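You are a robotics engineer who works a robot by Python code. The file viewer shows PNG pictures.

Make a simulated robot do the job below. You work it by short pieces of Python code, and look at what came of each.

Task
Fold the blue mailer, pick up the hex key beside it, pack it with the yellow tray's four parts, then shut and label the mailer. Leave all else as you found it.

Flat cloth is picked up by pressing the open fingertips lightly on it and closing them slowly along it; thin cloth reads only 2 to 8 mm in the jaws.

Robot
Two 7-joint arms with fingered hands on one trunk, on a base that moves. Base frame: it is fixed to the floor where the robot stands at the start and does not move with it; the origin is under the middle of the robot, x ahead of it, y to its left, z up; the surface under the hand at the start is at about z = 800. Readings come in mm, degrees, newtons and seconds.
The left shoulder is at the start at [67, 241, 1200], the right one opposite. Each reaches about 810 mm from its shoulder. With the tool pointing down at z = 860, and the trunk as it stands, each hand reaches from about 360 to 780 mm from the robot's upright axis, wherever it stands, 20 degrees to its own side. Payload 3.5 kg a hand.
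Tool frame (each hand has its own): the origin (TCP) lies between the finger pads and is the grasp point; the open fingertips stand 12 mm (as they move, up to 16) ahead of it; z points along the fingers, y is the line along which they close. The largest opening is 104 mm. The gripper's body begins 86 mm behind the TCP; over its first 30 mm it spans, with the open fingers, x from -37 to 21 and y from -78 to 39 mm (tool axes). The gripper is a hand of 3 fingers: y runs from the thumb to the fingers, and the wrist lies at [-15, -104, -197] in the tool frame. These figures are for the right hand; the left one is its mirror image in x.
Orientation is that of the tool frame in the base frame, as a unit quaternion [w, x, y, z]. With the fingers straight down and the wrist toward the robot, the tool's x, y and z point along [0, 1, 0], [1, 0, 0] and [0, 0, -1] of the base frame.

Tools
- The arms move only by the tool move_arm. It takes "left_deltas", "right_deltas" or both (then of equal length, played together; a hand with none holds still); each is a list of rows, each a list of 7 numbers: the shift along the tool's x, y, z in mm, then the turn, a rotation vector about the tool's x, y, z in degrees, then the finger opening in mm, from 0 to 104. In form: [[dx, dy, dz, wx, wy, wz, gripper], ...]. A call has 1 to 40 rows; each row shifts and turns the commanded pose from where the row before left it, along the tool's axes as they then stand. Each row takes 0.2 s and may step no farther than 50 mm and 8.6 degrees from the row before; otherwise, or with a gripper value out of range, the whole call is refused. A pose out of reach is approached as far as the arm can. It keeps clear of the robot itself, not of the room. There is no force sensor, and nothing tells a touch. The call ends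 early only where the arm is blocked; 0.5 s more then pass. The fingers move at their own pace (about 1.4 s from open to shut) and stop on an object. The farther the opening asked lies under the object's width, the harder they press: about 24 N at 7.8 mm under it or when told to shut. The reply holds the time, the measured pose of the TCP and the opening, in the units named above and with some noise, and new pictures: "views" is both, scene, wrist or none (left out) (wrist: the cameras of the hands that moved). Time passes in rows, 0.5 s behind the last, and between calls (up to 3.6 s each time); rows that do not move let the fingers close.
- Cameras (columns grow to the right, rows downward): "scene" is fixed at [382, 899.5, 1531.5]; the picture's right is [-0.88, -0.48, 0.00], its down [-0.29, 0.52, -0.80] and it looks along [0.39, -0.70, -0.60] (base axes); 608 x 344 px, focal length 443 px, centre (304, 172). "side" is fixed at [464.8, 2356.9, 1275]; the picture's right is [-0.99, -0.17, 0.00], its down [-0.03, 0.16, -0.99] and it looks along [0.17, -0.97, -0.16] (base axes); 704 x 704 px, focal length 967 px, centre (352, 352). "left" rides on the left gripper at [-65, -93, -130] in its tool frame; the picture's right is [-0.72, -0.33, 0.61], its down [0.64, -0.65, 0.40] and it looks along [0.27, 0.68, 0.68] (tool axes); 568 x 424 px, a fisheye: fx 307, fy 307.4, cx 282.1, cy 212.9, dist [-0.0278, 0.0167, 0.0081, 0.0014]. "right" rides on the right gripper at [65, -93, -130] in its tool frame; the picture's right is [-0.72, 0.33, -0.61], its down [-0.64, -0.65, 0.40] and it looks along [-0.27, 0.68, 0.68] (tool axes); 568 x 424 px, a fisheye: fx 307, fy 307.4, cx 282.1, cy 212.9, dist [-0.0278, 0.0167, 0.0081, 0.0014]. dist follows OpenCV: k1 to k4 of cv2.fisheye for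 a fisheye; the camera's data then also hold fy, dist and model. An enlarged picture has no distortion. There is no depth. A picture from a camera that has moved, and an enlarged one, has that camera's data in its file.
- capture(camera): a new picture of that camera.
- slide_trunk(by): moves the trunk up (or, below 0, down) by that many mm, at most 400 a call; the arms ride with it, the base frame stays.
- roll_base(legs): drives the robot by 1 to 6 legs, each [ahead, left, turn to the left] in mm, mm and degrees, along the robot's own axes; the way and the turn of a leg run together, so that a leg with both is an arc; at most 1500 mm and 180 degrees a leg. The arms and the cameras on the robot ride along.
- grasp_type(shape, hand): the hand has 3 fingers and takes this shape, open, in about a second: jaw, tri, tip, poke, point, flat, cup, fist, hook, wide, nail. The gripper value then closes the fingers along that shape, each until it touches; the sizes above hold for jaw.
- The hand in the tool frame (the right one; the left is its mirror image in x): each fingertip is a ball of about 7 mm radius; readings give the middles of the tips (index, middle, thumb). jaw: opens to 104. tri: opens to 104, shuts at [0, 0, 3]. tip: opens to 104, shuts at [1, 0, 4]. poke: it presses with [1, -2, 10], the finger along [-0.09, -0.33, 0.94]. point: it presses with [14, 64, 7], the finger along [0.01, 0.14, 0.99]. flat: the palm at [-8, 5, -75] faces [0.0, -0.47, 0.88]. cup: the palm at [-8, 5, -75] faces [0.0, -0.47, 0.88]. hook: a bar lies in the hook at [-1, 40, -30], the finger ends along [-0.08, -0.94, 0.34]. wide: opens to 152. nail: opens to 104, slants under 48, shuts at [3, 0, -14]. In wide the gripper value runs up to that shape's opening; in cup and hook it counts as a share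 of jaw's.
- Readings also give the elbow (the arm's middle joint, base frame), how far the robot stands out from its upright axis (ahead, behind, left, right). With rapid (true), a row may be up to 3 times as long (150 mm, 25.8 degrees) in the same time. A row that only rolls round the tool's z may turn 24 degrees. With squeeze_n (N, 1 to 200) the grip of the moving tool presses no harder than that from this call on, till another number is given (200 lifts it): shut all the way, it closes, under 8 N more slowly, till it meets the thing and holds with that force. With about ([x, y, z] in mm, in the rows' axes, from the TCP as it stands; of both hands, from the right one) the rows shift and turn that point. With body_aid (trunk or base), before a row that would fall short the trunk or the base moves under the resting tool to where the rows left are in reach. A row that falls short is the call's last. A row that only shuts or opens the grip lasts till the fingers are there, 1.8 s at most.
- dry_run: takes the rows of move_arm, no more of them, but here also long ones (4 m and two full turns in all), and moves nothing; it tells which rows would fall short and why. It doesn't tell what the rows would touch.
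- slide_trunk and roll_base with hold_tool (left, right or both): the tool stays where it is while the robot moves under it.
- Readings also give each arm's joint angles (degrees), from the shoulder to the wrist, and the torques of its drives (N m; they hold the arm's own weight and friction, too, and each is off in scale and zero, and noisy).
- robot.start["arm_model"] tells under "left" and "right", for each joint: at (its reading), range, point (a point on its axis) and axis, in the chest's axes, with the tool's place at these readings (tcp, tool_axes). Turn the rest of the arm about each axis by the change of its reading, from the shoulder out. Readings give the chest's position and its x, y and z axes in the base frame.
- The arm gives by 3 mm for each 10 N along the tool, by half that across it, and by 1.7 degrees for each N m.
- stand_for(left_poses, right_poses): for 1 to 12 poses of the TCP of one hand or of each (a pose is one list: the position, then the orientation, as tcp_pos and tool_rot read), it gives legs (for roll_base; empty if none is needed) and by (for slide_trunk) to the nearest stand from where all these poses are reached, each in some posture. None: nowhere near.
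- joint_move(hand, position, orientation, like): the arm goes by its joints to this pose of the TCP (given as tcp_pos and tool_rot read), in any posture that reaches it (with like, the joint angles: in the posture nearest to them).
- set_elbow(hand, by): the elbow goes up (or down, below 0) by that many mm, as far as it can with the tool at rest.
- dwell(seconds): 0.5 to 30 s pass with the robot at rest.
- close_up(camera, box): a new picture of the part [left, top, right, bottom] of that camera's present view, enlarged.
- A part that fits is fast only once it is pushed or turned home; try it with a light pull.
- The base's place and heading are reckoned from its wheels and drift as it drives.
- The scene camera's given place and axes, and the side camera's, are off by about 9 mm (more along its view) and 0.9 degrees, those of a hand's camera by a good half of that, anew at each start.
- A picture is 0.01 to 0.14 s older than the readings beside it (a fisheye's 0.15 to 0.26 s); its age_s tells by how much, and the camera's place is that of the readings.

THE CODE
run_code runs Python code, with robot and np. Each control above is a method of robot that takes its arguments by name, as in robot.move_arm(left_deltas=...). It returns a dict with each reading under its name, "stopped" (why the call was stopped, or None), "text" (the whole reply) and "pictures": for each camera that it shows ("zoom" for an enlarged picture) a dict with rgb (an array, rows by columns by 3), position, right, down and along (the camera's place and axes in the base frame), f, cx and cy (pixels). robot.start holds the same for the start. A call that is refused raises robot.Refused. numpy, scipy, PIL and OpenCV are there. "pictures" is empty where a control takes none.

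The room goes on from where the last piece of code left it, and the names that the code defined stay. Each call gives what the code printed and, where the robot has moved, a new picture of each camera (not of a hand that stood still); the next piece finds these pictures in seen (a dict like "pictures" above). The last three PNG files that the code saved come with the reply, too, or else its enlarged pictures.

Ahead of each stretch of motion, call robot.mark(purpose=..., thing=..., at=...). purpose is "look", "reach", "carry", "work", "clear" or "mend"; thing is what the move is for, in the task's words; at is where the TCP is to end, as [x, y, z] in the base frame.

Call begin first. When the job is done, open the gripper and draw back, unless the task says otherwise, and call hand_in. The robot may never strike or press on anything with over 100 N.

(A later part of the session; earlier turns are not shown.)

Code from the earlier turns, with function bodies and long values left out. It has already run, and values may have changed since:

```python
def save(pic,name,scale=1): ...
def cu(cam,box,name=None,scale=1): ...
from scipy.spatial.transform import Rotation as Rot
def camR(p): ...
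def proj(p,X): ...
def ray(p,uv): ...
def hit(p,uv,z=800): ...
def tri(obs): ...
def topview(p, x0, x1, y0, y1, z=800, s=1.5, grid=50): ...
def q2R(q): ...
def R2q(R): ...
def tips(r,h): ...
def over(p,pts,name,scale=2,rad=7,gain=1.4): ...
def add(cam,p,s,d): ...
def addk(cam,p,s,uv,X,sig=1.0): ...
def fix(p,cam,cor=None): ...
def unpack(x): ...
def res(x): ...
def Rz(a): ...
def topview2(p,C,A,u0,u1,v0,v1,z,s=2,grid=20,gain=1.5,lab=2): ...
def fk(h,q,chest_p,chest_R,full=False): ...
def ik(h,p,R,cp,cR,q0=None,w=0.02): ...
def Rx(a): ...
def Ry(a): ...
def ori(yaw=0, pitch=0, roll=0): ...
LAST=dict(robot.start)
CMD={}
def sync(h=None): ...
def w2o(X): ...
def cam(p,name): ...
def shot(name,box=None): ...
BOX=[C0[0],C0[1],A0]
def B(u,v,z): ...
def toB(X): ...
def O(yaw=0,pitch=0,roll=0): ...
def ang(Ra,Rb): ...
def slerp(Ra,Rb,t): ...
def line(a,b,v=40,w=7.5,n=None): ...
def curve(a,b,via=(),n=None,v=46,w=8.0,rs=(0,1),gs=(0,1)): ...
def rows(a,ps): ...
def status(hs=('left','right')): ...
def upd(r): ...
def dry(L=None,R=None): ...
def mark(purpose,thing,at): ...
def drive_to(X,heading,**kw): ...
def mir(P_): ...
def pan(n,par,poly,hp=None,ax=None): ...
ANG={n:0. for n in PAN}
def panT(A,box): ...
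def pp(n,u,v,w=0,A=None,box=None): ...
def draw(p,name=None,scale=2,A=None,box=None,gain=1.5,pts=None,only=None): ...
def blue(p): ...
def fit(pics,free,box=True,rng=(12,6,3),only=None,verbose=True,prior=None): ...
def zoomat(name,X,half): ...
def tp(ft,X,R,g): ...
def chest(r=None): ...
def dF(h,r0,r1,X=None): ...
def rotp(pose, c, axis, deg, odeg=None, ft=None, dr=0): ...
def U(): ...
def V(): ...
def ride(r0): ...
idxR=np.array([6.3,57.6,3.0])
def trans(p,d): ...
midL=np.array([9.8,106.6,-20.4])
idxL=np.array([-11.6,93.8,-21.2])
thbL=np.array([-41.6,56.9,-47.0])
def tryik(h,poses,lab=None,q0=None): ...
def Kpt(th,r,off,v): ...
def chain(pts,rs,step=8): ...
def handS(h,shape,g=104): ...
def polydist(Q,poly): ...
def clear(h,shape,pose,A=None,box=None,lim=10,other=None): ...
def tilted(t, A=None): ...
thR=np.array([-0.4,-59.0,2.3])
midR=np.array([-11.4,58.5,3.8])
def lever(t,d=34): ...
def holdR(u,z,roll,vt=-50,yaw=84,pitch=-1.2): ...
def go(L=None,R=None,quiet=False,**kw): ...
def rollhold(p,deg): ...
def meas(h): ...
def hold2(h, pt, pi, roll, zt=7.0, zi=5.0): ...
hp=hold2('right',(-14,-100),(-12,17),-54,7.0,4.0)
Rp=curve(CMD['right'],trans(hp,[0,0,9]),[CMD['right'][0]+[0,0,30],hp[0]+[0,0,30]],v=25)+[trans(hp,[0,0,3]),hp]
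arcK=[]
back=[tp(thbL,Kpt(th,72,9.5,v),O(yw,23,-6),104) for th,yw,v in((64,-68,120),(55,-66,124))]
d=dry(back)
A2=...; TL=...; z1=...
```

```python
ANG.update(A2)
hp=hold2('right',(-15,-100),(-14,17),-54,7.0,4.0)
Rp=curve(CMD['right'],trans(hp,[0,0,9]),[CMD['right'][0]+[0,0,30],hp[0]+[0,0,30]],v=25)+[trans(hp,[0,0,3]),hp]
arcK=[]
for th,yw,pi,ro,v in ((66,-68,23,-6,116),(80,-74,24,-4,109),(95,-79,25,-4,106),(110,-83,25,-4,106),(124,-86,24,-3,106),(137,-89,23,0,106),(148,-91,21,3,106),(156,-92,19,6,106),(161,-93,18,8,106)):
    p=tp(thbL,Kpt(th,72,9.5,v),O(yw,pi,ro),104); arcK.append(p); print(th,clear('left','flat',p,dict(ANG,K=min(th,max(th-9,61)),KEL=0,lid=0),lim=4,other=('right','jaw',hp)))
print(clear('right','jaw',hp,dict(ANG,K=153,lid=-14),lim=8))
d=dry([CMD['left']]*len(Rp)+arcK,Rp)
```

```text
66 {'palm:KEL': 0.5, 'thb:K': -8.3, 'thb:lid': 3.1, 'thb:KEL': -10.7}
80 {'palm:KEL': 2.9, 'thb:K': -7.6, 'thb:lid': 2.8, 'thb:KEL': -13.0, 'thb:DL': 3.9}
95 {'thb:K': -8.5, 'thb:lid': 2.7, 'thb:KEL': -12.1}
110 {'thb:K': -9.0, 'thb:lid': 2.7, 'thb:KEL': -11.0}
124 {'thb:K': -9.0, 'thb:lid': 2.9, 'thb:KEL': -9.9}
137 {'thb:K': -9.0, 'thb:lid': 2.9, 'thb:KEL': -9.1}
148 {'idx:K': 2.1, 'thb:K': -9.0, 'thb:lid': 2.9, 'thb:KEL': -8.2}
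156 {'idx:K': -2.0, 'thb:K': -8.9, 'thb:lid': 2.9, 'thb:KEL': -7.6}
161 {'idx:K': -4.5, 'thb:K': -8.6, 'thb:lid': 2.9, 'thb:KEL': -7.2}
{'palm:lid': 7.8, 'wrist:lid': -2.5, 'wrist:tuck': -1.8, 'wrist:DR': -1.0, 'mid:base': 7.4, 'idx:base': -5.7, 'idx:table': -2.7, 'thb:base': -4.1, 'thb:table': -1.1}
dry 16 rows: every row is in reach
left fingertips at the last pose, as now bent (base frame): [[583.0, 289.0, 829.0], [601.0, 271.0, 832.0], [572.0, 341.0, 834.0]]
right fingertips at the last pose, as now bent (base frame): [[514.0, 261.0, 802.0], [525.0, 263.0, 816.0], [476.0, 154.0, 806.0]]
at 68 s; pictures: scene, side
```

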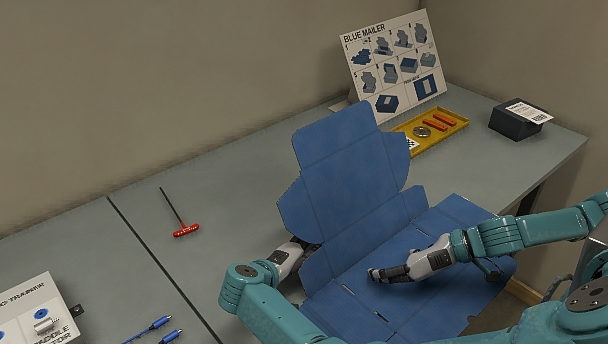

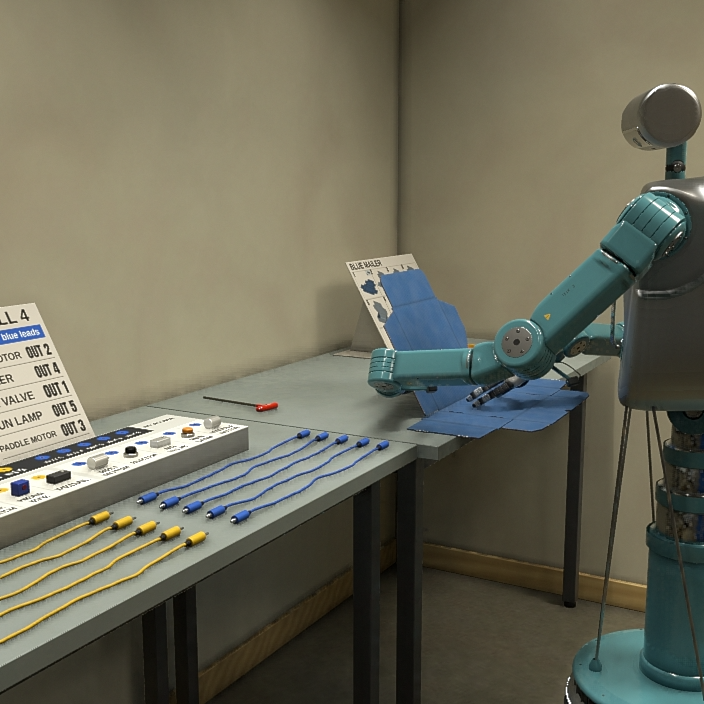

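```python
mark('reach','blue mailer base',hp[0])
go(None,Rp)
mark('work','blue mailer back wall',arcK[-1][0])
go(arcK)
ps=shot('scene',[220,30,560,344]); sd=shot('side',[330,200,620,480])
ANG.update(K=152,lid=-8,KEL=1)
A2,b2=fit([ps,sd,shot('left')],['K','lid','KEL'],box=False,rng=(20,10,4,3))
draw(ps,'a.png',A=A2,box=b2); draw(sd,'b.png',1.6,A=A2,box=b2); draw(shot('left'),'c.png',2,A=A2,box=b2)
```

```text
right tcp [-13.83 -41.26  12.1 ] dev [ 1.05 -0.26  2.64] rot 0.7 w 101.8 jaw tipsB [[-12.2, 18.8, 9.1], [-1.9, 16.5, 20.7], [-13.9, -100.9, 9.8]]
   q [19.7, 35.6, -63.4, 120.3, -11.6, -38.3, -20.8] tq [2.37, 3.7, 2.24, 1.09, 0.19, -0.4, 0.29] elb [-285. -396.  153.] ft [[4.2, 59.9, 2.8], [-11.3, 58.4, 4.3], [-0.9, -59.7, 1.6]]
NOTE: ["right joints allow a turn about the tool's z of: [50.0, -200.0]"]
left tcp [ 72.53 144.06 -11.3 ] dev [ 4.15  1.13 10.66] rot 2.5 w 95.9 flat tipsB [[50.1, 63.5, 42.3], [72.4, 51.7, 44.9], [31.7, 106.3, 53.8]]
   q [35.7, 23.2, -22.7, 68.5, 87.1, -79.2, -92.0] tq [2.8, 1.11, -2.11, 1.27, -1.78, -2.63, -0.94] elb [-196.  347.  166.] ft [[-12.4, 95.6, -24.0], [10.6, 105.7, -20.2], [-31.2, 61.0, -51.3]]
NOTE: ["left joints allow a turn about the tool's z of: [110.0, -110.0]"]
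fit n 548 med res 1.01 box [521.8  245.3  -18.15] d [0. 0.] 0.0 {'K': np.float64(140.5), 'lid': np.float64(1.3), 'KEL': np.float64(2.3)}
at 72 s; pictures: scene, right, left, side, a.png, b.png, c.png
```

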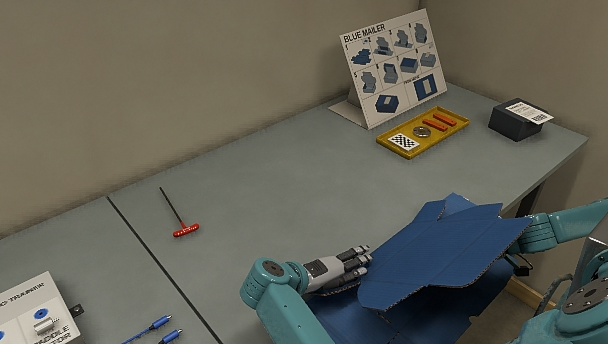

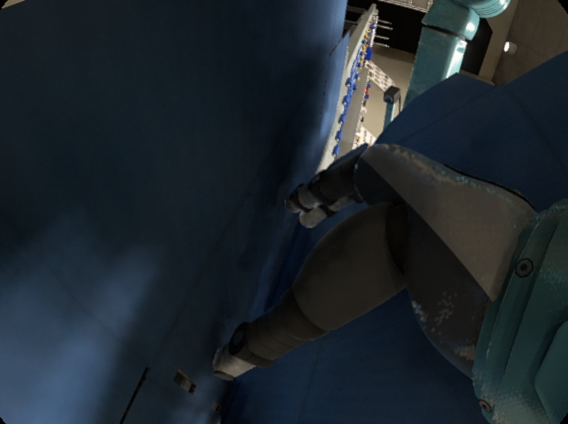

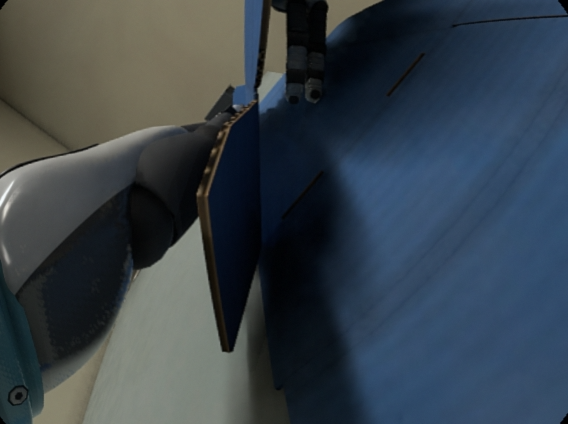

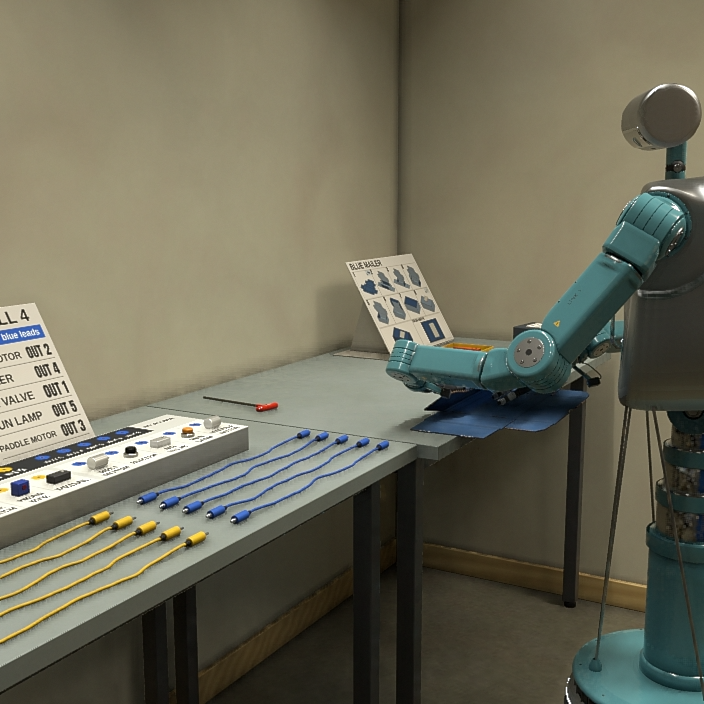

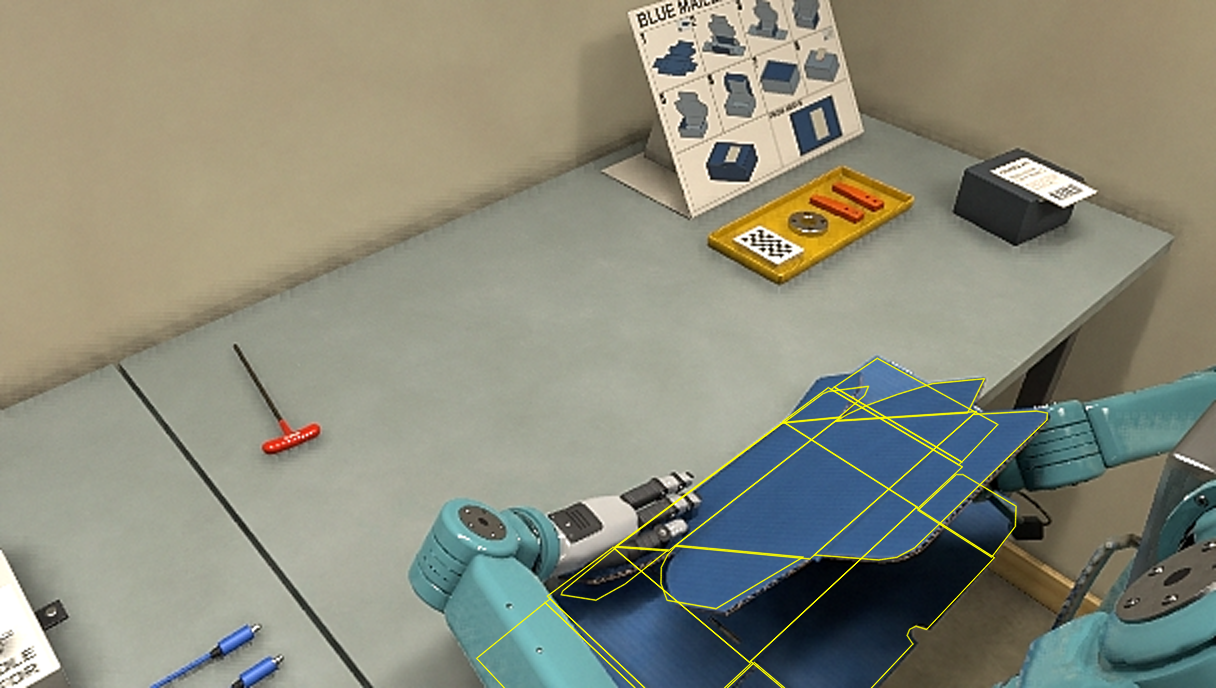

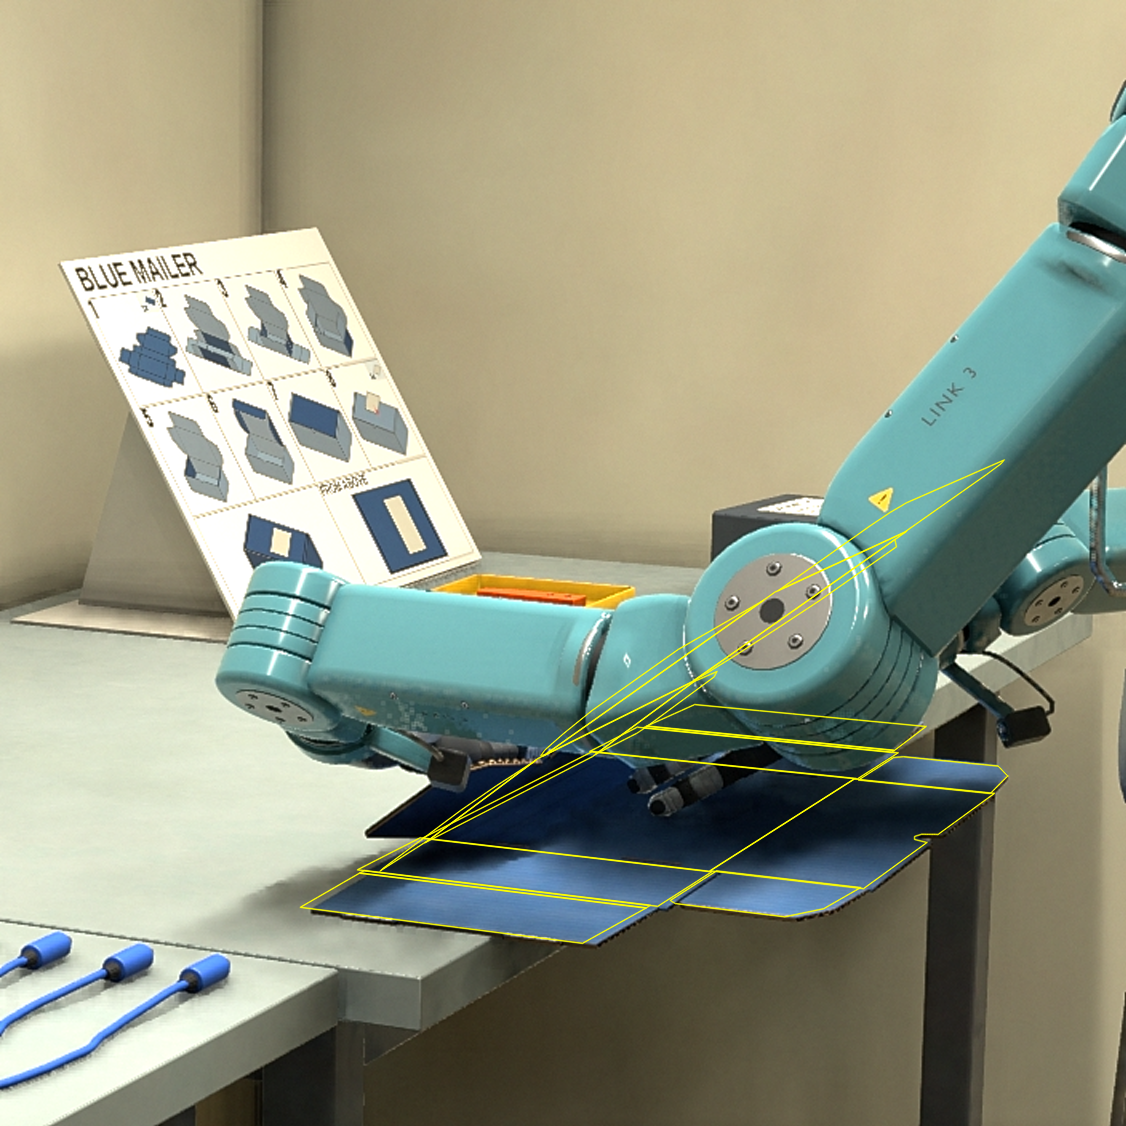

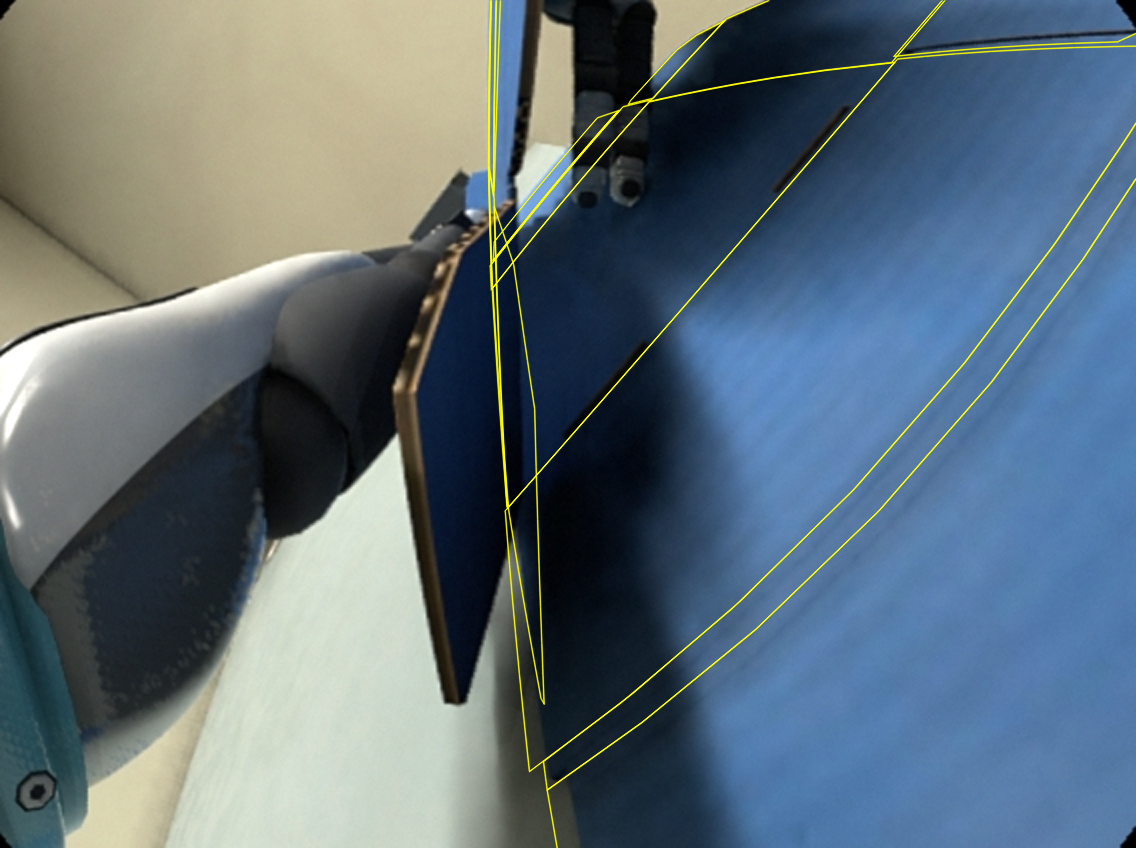

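```python
back=[tp(thbL,Kpt(th,72,9.5,v),O(yw,pi,ro),104) for th,yw,pi,ro,v in((150,-91,21,4,106),(136,-89,23,0,106),(121,-85,24,-3,106),(106,-81,25,-4,107),(91,-77,24,-4,110),(77,-72,24,-4,115),(64,-68,23,-6,120))]
mark('work','blue mailer back wall',back[-1][0])
go(back)
ps=shot('scene',[220,30,560,344]); sd=shot('side',[330,200,620,480])
ANG.update(K=74,lid=-1,KEL=0)
A2,b2=fit([ps,sd],['K','lid','KEL','KER'],rng=(30,14,8,4,3))
draw(ps,'a.png',A=A2,box=b2); draw(shot('left'),'b.png',2,A=A2,box=b2)
print(clear('left','flat',meas('left'),A2,b2))
TL=tips(LAST,'left'); z1=zoomat('scene',TL[2]+[0,40,-10],35); draw(z1,'c.png',2,gain=2.2,only=[])
```

```text
left tcp [141.67 163.99  -4.7 ] dev [ 0.79 -0.48  2.74] rot 0.4 w 95.9 flat tipsB [[164.9, 88.8, 55.9], [190.2, 87.2, 54.0], [121.6, 120.2, 64.0]]
   q [42.1, 20.8, -19.8, 54.7, 88.0, -69.1, -76.7] tq [15.5, 3.33, 1.8, 5.52, 0.81, 0.2, 0.18] elb [-169.  336.  183.] ft [[-12.4, 95.6, -24.0], [10.6, 105.7, -20.2], [-41.8, 56.1, -46.4]]
NOTE: ["left joints allow a turn about the tool's z of: [20.0, -200.0]"]
fit n 593 med res 0.52 box [516.32 246.01 -15.69] d [-5.43 -1.03] 2.46 {'K': np.float64(62.6), 'lid': np.float64(0.2), 'KEL': np.float64(-4.1), 'KER': np.float64(-3.2)}
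{'thb:K': 4.0, 'thb:lid': 6.1, 'thb:KEL': -6.9, 'thb:DL': 6.5}
at 74 s; pictures: scene, left, side, a.png, b.png, c.png
```

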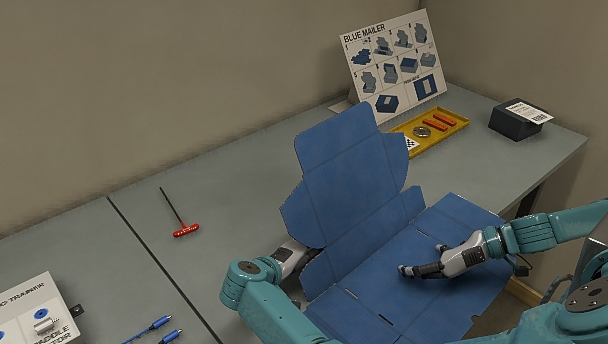

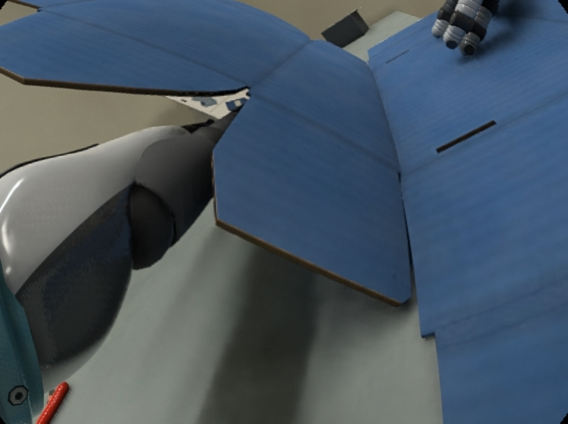

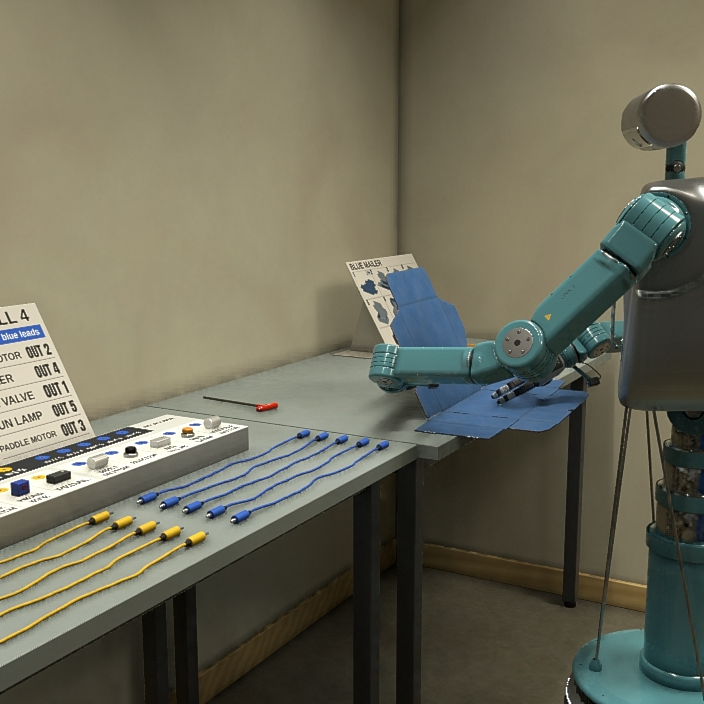

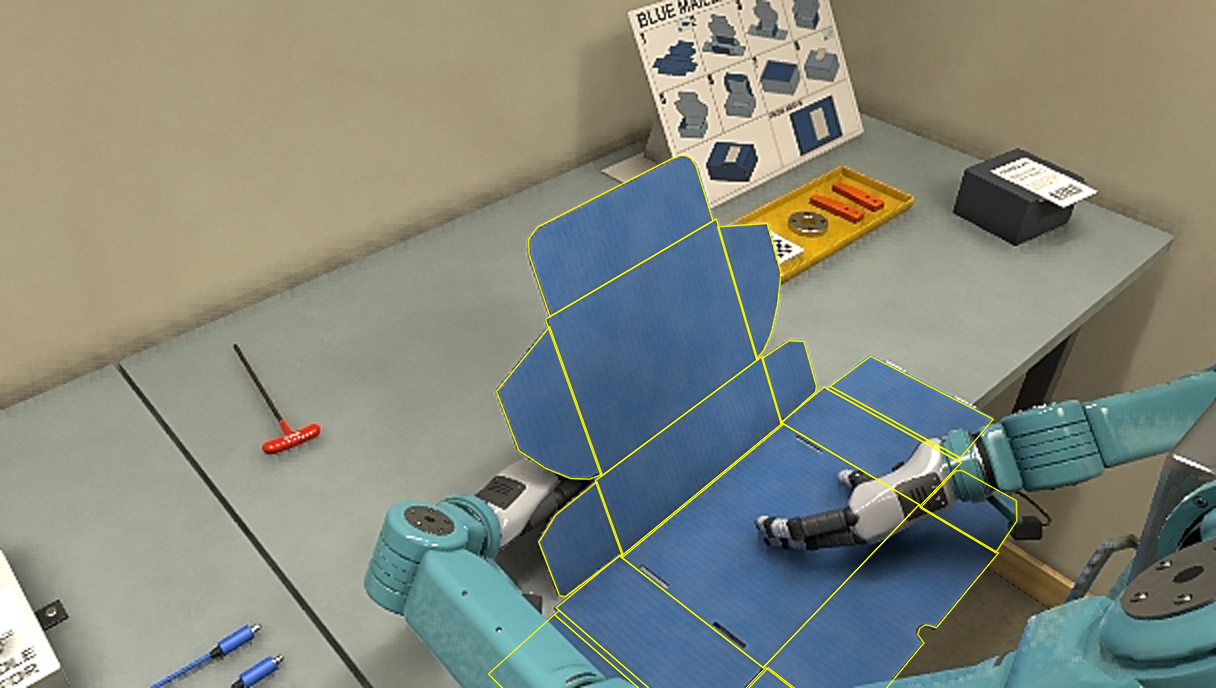

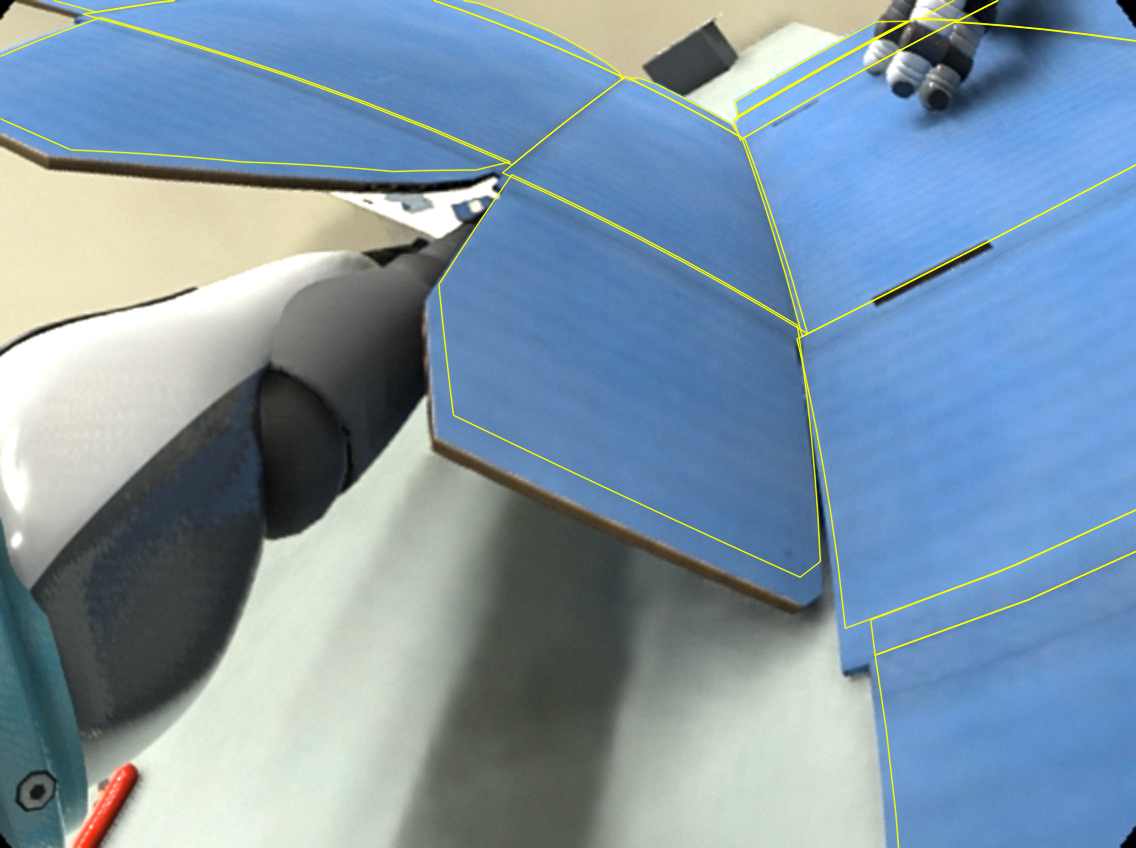

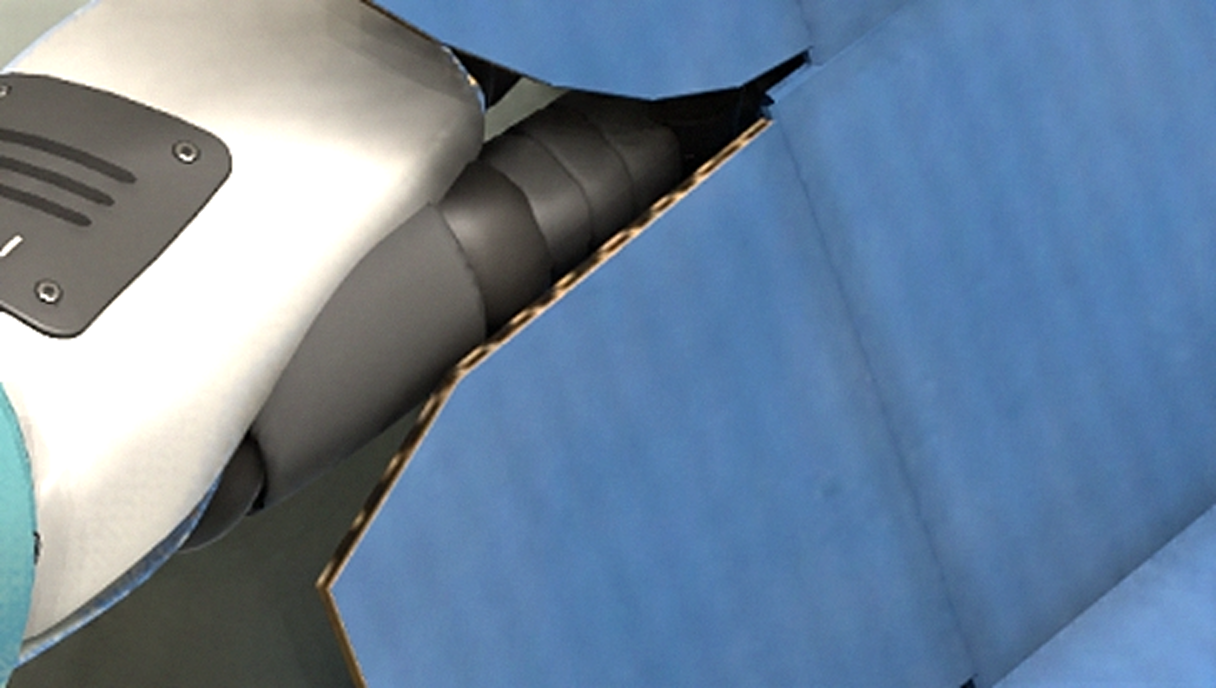

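```python
ANG.update(A2); BOX[:]=b2; ANG.update(KEL=-3)
def earpt(n,beta,r,l,w=-8.5,A=None):
    s=1 if n[-1]=='L' else -1; f=1 if n[0]=='K' else -1
    return pp(n,f*(81.5+r),s*(127+l),w,dict(A or ANG,**{n:beta}))
st=tp(idxL,earpt('KEL',-3,50,60,-13),O(-72,14,-6),104)
mid=tp(idxL,earpt('KEL',-3,58,10,-32),O(-69,19,-6),104)
Lp=curve(CMD['left'],st,[mid[0]],v=35)
for p in Lp: print('w',clear('left','flat',p,lim=3))
sw=[]
for be,ft,l,yw in ((10,idxL,60,-72),(28,idxL,59,-70),(46,idxL,58,-67),(64,idxL,58,-64),(82,idxL,58,-62),(98,idxL,60,-60),(112,midL,44,-58),(123,midL,45,-56)):
    p=tp(ft,earpt('KEL',be,48,l,A=dict(ANG,K=66)),O(yw,14,-4),104); sw.append(p); print(be,toB(p[0]+p[1]@midL).round(),clear('left','flat',p,dict(ANG,K=66,KEL=be),lim=5,other=('right','jaw',meas('right'))))
d=dry(Lp+sw)
```

```text
w {'thb:K': -1.0, 'thb:KEL': -11.3}
w {'palm:KEL': 0.8, 'idx:KEL': -0.7, 'thb:KEL': -4.5}
w {'idx:KEL': -5.3}
w {'idx:KEL': -4.5}
w {'idx:KEL': -2.8}
10 [124. 182.  47.] {'idx:KEL': -3.7}
28 [107. 179.  54.] {'idx:KEL': 0.0}
46 [ 93. 170.  61.] {'idx:KEL': 0.0}
64 [ 82. 158.  66.] {'idx:KEL': 0.0}
82 [ 75. 142.  69.] {'mid:KEL': 2.1, 'idx:KEL': 0.0}
98 [ 71. 127.  71.] {'mid:KEL': -3.3, 'idx:KEL': 0.0}
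112 [ 61. 118.  63.] {'mid:KEL': 0.0}
123 [ 62. 110.  63.] {'mid:KEL': -0.0}
dry 13 rows: every row is in reach
left fingertips at the last pose, as now bent (base frame): [[582.0, 339.0, 866.0], [608.0, 336.0, 863.0], [542.0, 373.0, 880.0]]
at 74 s; pictures: scene, side
```

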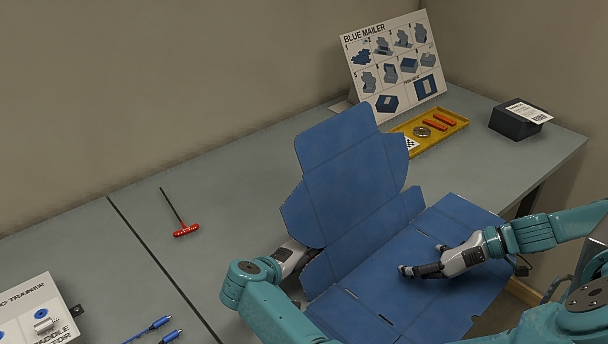

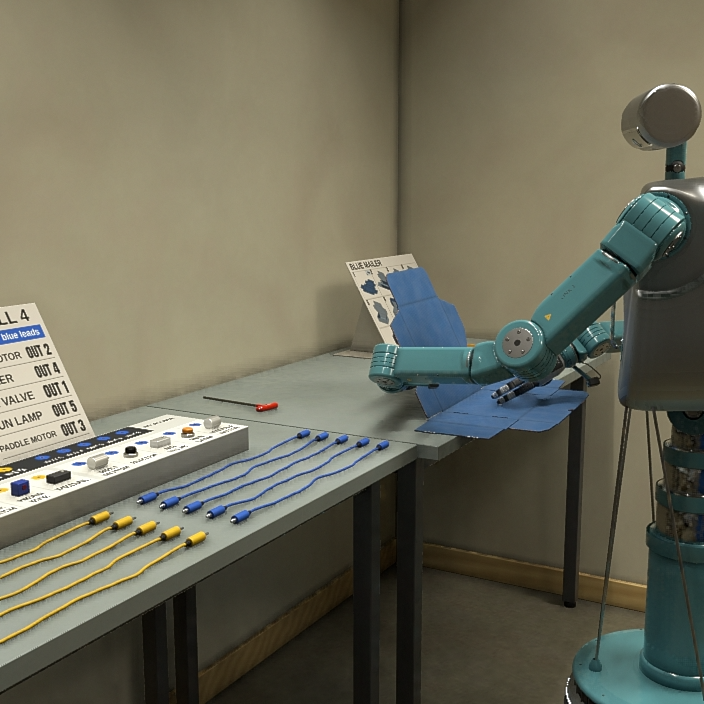

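```python
mark('work','blue mailer back left ear',sw[-1][0])
go(Lp+sw)
def look(free,box=True,rng=(20,10,5,3),cams=('left','right'),show=('scene',),sc=[220,30,560,344],sdb=[330,200,620,480],upd_=True):
    pics={'scene':shot('scene',sc),'side':shot('side',sdb)}
    for c in cams: pics[c]=shot(c)
    A2,b2=fit(list(pics.values()),free,box=box,rng=rng)
    for i,c in enumerate(show): draw(pics[c] if c in pics else shot(c),'abc'[i]+'.png',1.6 if c=='side' else 2,A=A2,box=b2)
    if upd_: ANG.update(A2); BOX[:]=b2
    return pics
ANG.update(KEL=120)
pics=look(['K','KEL'],show=('scene','left','right'),upd_=False)
```

```text
left tcp [ -2.88 183.97  18.  ] dev [ 0.62 -0.07  0.2 ] rot 0.7 w 95.9 flat tipsB [[37.4, 106.9, 66.1], [62.9, 109.8, 64.0], [-8.3, 128.1, 80.5]]
   q [3.6, 38.2, -11.9, 115.1, 67.4, -56.4, -34.8] tq [7.57, 5.0, 2.27, 5.73, 0.52, 0.68, 0.15] elb [-317.  434.  159.] ft [[-12.4, 95.6, -24.0], [10.5, 106.8, -20.5], [-39.7, 57.2, -47.0]]
NOTE: ["left joints allow a turn about the tool's z of: [190.0, -80.0]"]
fit n 972 med res 0.52 box [516.82 246.16 -16.01] d [0.44 0.28] -0.32 {'K': np.float64(62.0), 'KEL': np.float64(-270.9)}
at 78 s; pictures: scene, right, left, side, a.png, b.png, c.png
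```

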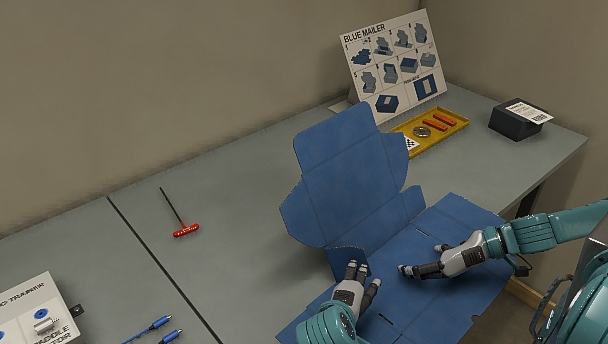

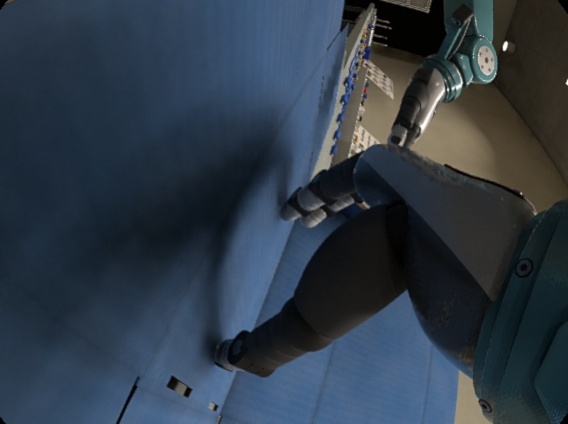

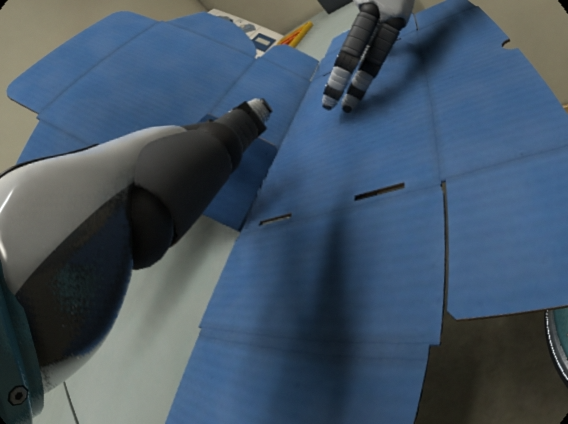

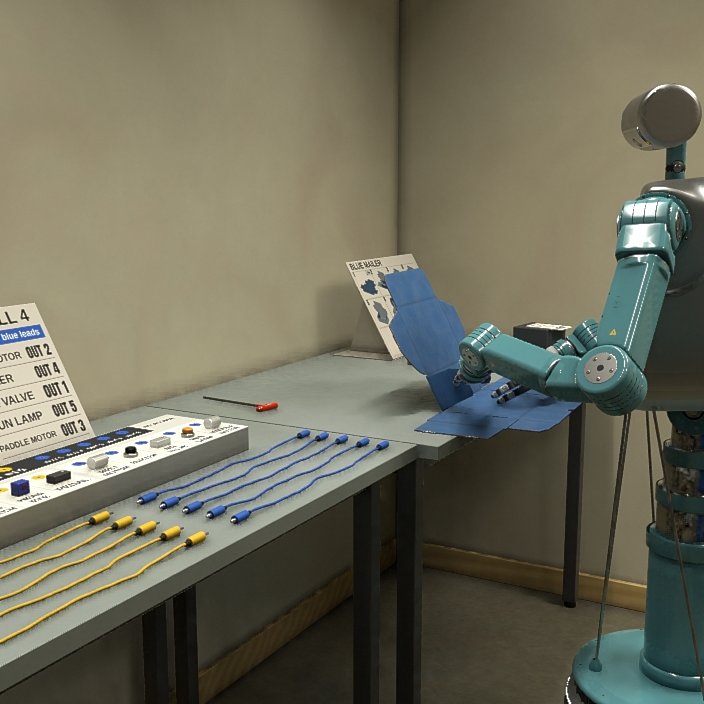

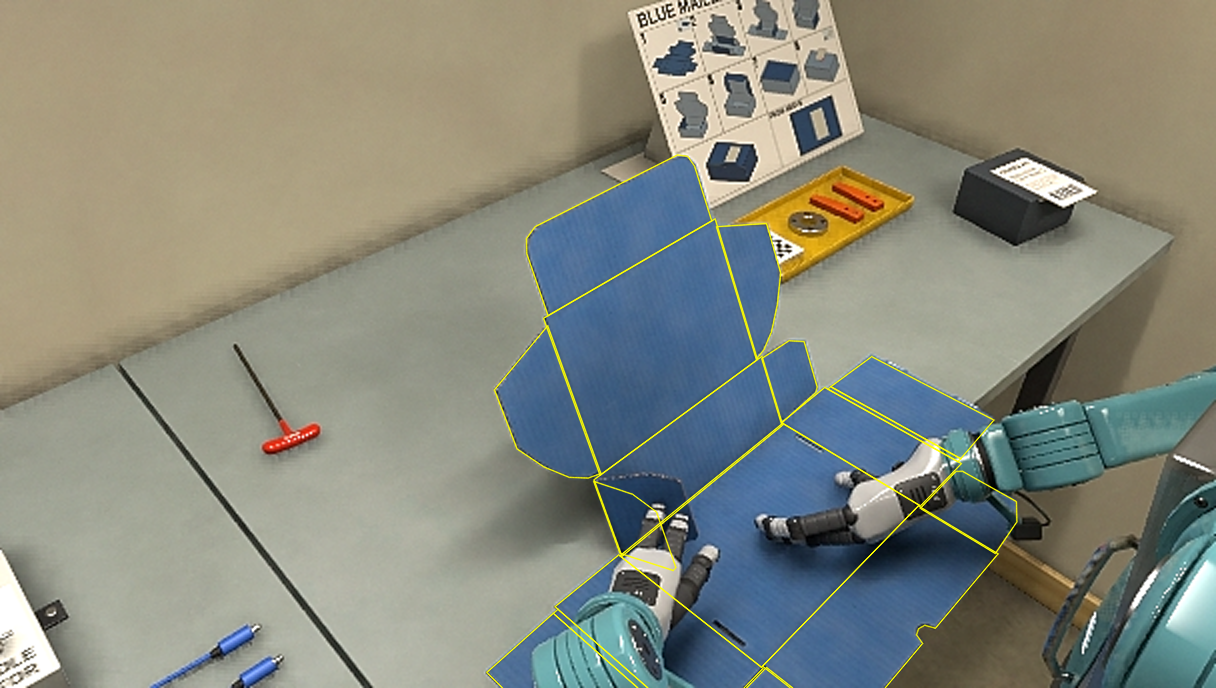

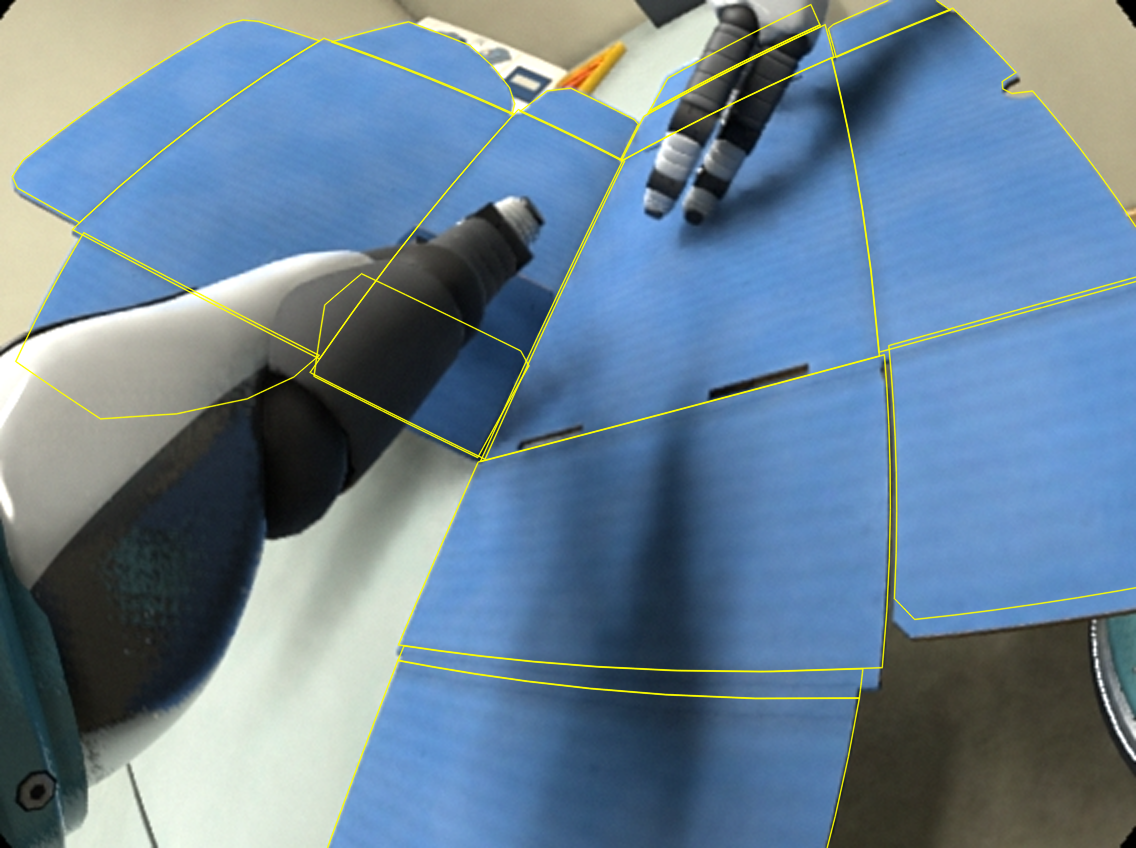

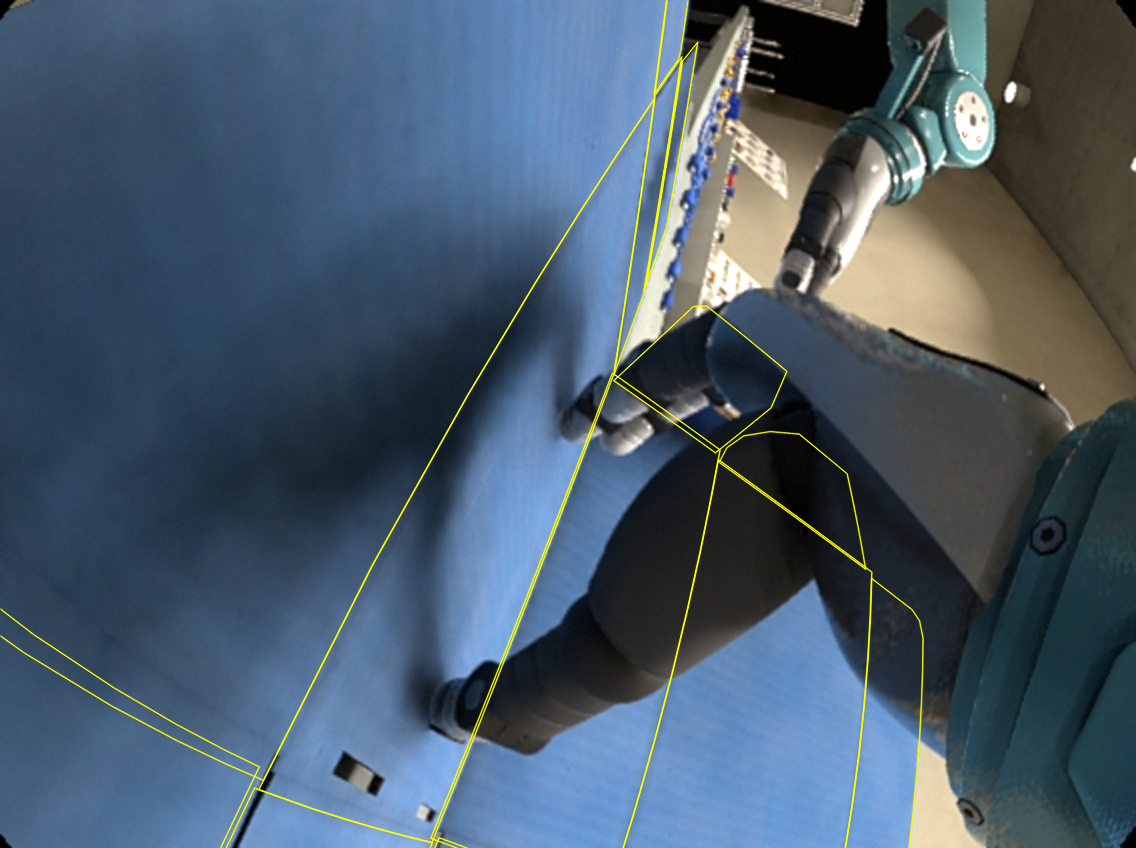

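```python
BOX[:]=[516.6,246.1,-15.85]; ANG.update(K=62,KEL=63,KER=-3,lid=0)
a=tp(midL,B(52,150,66),O(-57,16,-4),104); b=tp(midL,B(25,195,70),O(-60,22,-3),104)
c=tp(midL,B(-116,228,-6),O(-70,42,0),104); c2=tp(midL,B(-122,200,-16),O(-70,43,0),104); e=tp(midL,B(-135,100,-14),O(-70,43,0),104)
Lp=[a,b]+curve(b,c,[tp(midL,B(-110,235,110),O(-65,32),104)[0],trans(c,[0,0,50])[0]])+[c2]+line(c2,e,v=38)
for i,p in enumerate(Lp): print(i,toB(p[0]+p[1]@midL).round(),clear('left','flat',p,lim=6))
hp=hold2('right',(20,-92),(22,25),-9,6.8,4.3)
print(toB(hp[0]+hp[1]@midR))
Rp=[CMD['right']]*2+curve(CMD['right'],trans(hp,[0,0,10]),[CMD['right'][0]+[0,0,35],hp[0]+[0,0,35]],v=25)+[trans(hp,[0,0,3]),hp]
def Fpt(th,r,off,v):
    t=np.radians(th); return B(-81.5-r*np.cos(t)-off*np.sin(t),v,1.5+r*np.sin(t)-off*np.cos(t))
arcF=[]
for th,yw,pi in ((6,-70,43),(20,-70,42),(38,-68,39),(57,-66,35),(76,-64,31),(95,-62,27),(112,-62,24),(124,-62,22),(130,-62,21)):
    p=tp(midL,Fpt(th,60,8.5,96),O(yw,pi,0),104); arcF.append(p); print(th,clear('left','flat',p,dict(ANG,F=th),lim=4,other=('right','jaw',hp)))
print(clear('right','jaw',hp,dict(ANG,F=132,K=88),lim=25))
d=dry(Lp+arcF,Rp)
```

```text
0 [ 52. 150.  66.] {'mid:KEL': -7.2}
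1 [ 25. 195.  70.] {}
2 [-19. 207.  80.] {}
3 [-61. 218.  78.] {}
4 [-90. 223.  61.] {}
5 [-105.  225.   35.] {}
6 [-112.  225.   10.] {}
7 [-116.  228.   -6.] {}
8 [-122.  200.  -16.] {}
9 [-126.  167.  -15.] {}
10 [-131.  133.  -15.] {}
11 [-135.  100.  -14.] {}
[39.62 24.38  6.29]
6 {'mid:F': 0.0}
20 {'mid:F': -0.0}
38 {'mid:F': 0.0}
57 {'mid:F': 0.0}
76 {'mid:F': -0.0}
95 {'mid:F': 0.0}
112 {'mid:F': 0.0}
124 {'mid:F': -0.0}
130 {'mid:F': -0.0}
{'palm:F': 23.7, 'mid:base': -4.0, 'mid:table': -1.0, 'idx:base': -5.7, 'idx:F': 24.1, 'idx:table': -2.7, 'thb:base': -4.0, 'thb:F': 24.4, 'thb:table': -1.0}
dry 21 rows: every row is in reach
left fingertips at the last pose, as now bent (base frame): [[472.0, 360.0, 854.0], [497.0, 354.0, 853.0], [436.0, 397.0, 860.0]]
right fingertips at the last pose, as now bent (base frame): [[544.0, 257.0, 800.0], [562.0, 259.0, 804.0], [511.0, 155.0, 806.0]]
at 80 s; pictures: scene, side
```

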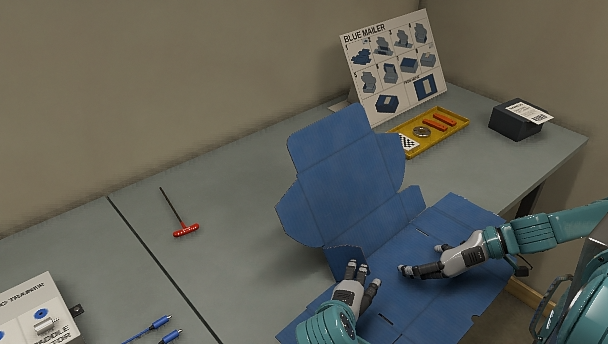

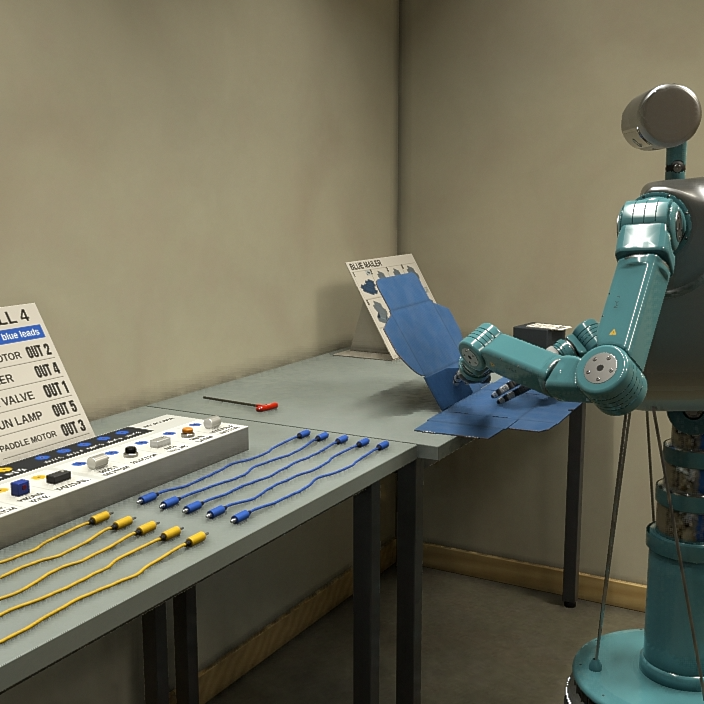

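```python
hp=hold2('right',(22,-92),(24,25),-14,6.8,4.3)
Rp=[CMD['right']]*2+curve(CMD['right'],trans(hp,[0,0,10]),[CMD['right'][0]+[0,0,35],hp[0]+[0,0,35]],v=25)+[trans(hp,[0,0,3]),hp]
print(len(Lp),len(Rp))
mark('reach','blue mailer front wall',Lp[-1][0])
go(Lp,Rp)
pics=look(['K','lid','KER'],show=('scene','right'))
print(toB(tips(LAST,'left')),toB(tips(LAST,'right')))
```

```text
12 9
left tcp [-167.11  158.38 -100.1 ] dev [-1.    1.55  1.52] rot 0.4 w 0.0 flat tipsB [[-161.0, 104.8, -16.2], [-136.2, 101.4, -13.5], [-201.5, 136.0, -26.8]]
   q [-21.2, 17.5, 1.9, 87.5, 109.9, -68.7, -119.1] tq [-0.55, 3.42, 1.01, 4.21, 0.97, -0.81, 0.15] elb [-449.  350.  134.] ft [[-12.1, 95.7, -25.2], [10.1, 105.9, -19.2], [-39.7, 57.2, -47.0]]
right tcp [ 26.61 -31.84  14.1 ] dev [1.35 1.24 5.26] rot 0.8 w 98.0 jaw tipsB [[24.9, 25.2, 9.8], [42.1, 25.1, 13.3], [22.4, -91.6, 12.6]]
   q [49.2, 30.4, -65.8, 102.3, 57.4, -54.8, -33.6] tq [6.74, 1.92, 2.28, 0.19, -0.17, -0.13, 0.18] elb [-173. -363.  209.] ft [[6.7, 56.7, 3.5], [-10.8, 57.9, 4.2], [0.2, -59.9, 0.8]]
NOTE: ["left joints allow a turn about the tool's z of: [260.0, -70.0]", "right joints allow a turn about the tool's z of: [110.0, -180.0]"]
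fit n 780 med res 0.60 box [516.61 245.98 -16.  ] d [ 0.05 -0.11] -0.15 {'K': np.float64(57.4), 'lid': np.float64(-0.0), 'KER': np.float64(-3.1)}
[[-161.35  104.49  -16.23]
 [-136.55  101.19  -13.55]
 [-201.9   135.53  -26.81]] [[ 24.81  25.34   9.76]
 [ 42.01  25.34  13.26]
 [ 22.61 -91.41  12.58]]
at 83 s; pictures: scene, right, left, side, a.png, b.png
```

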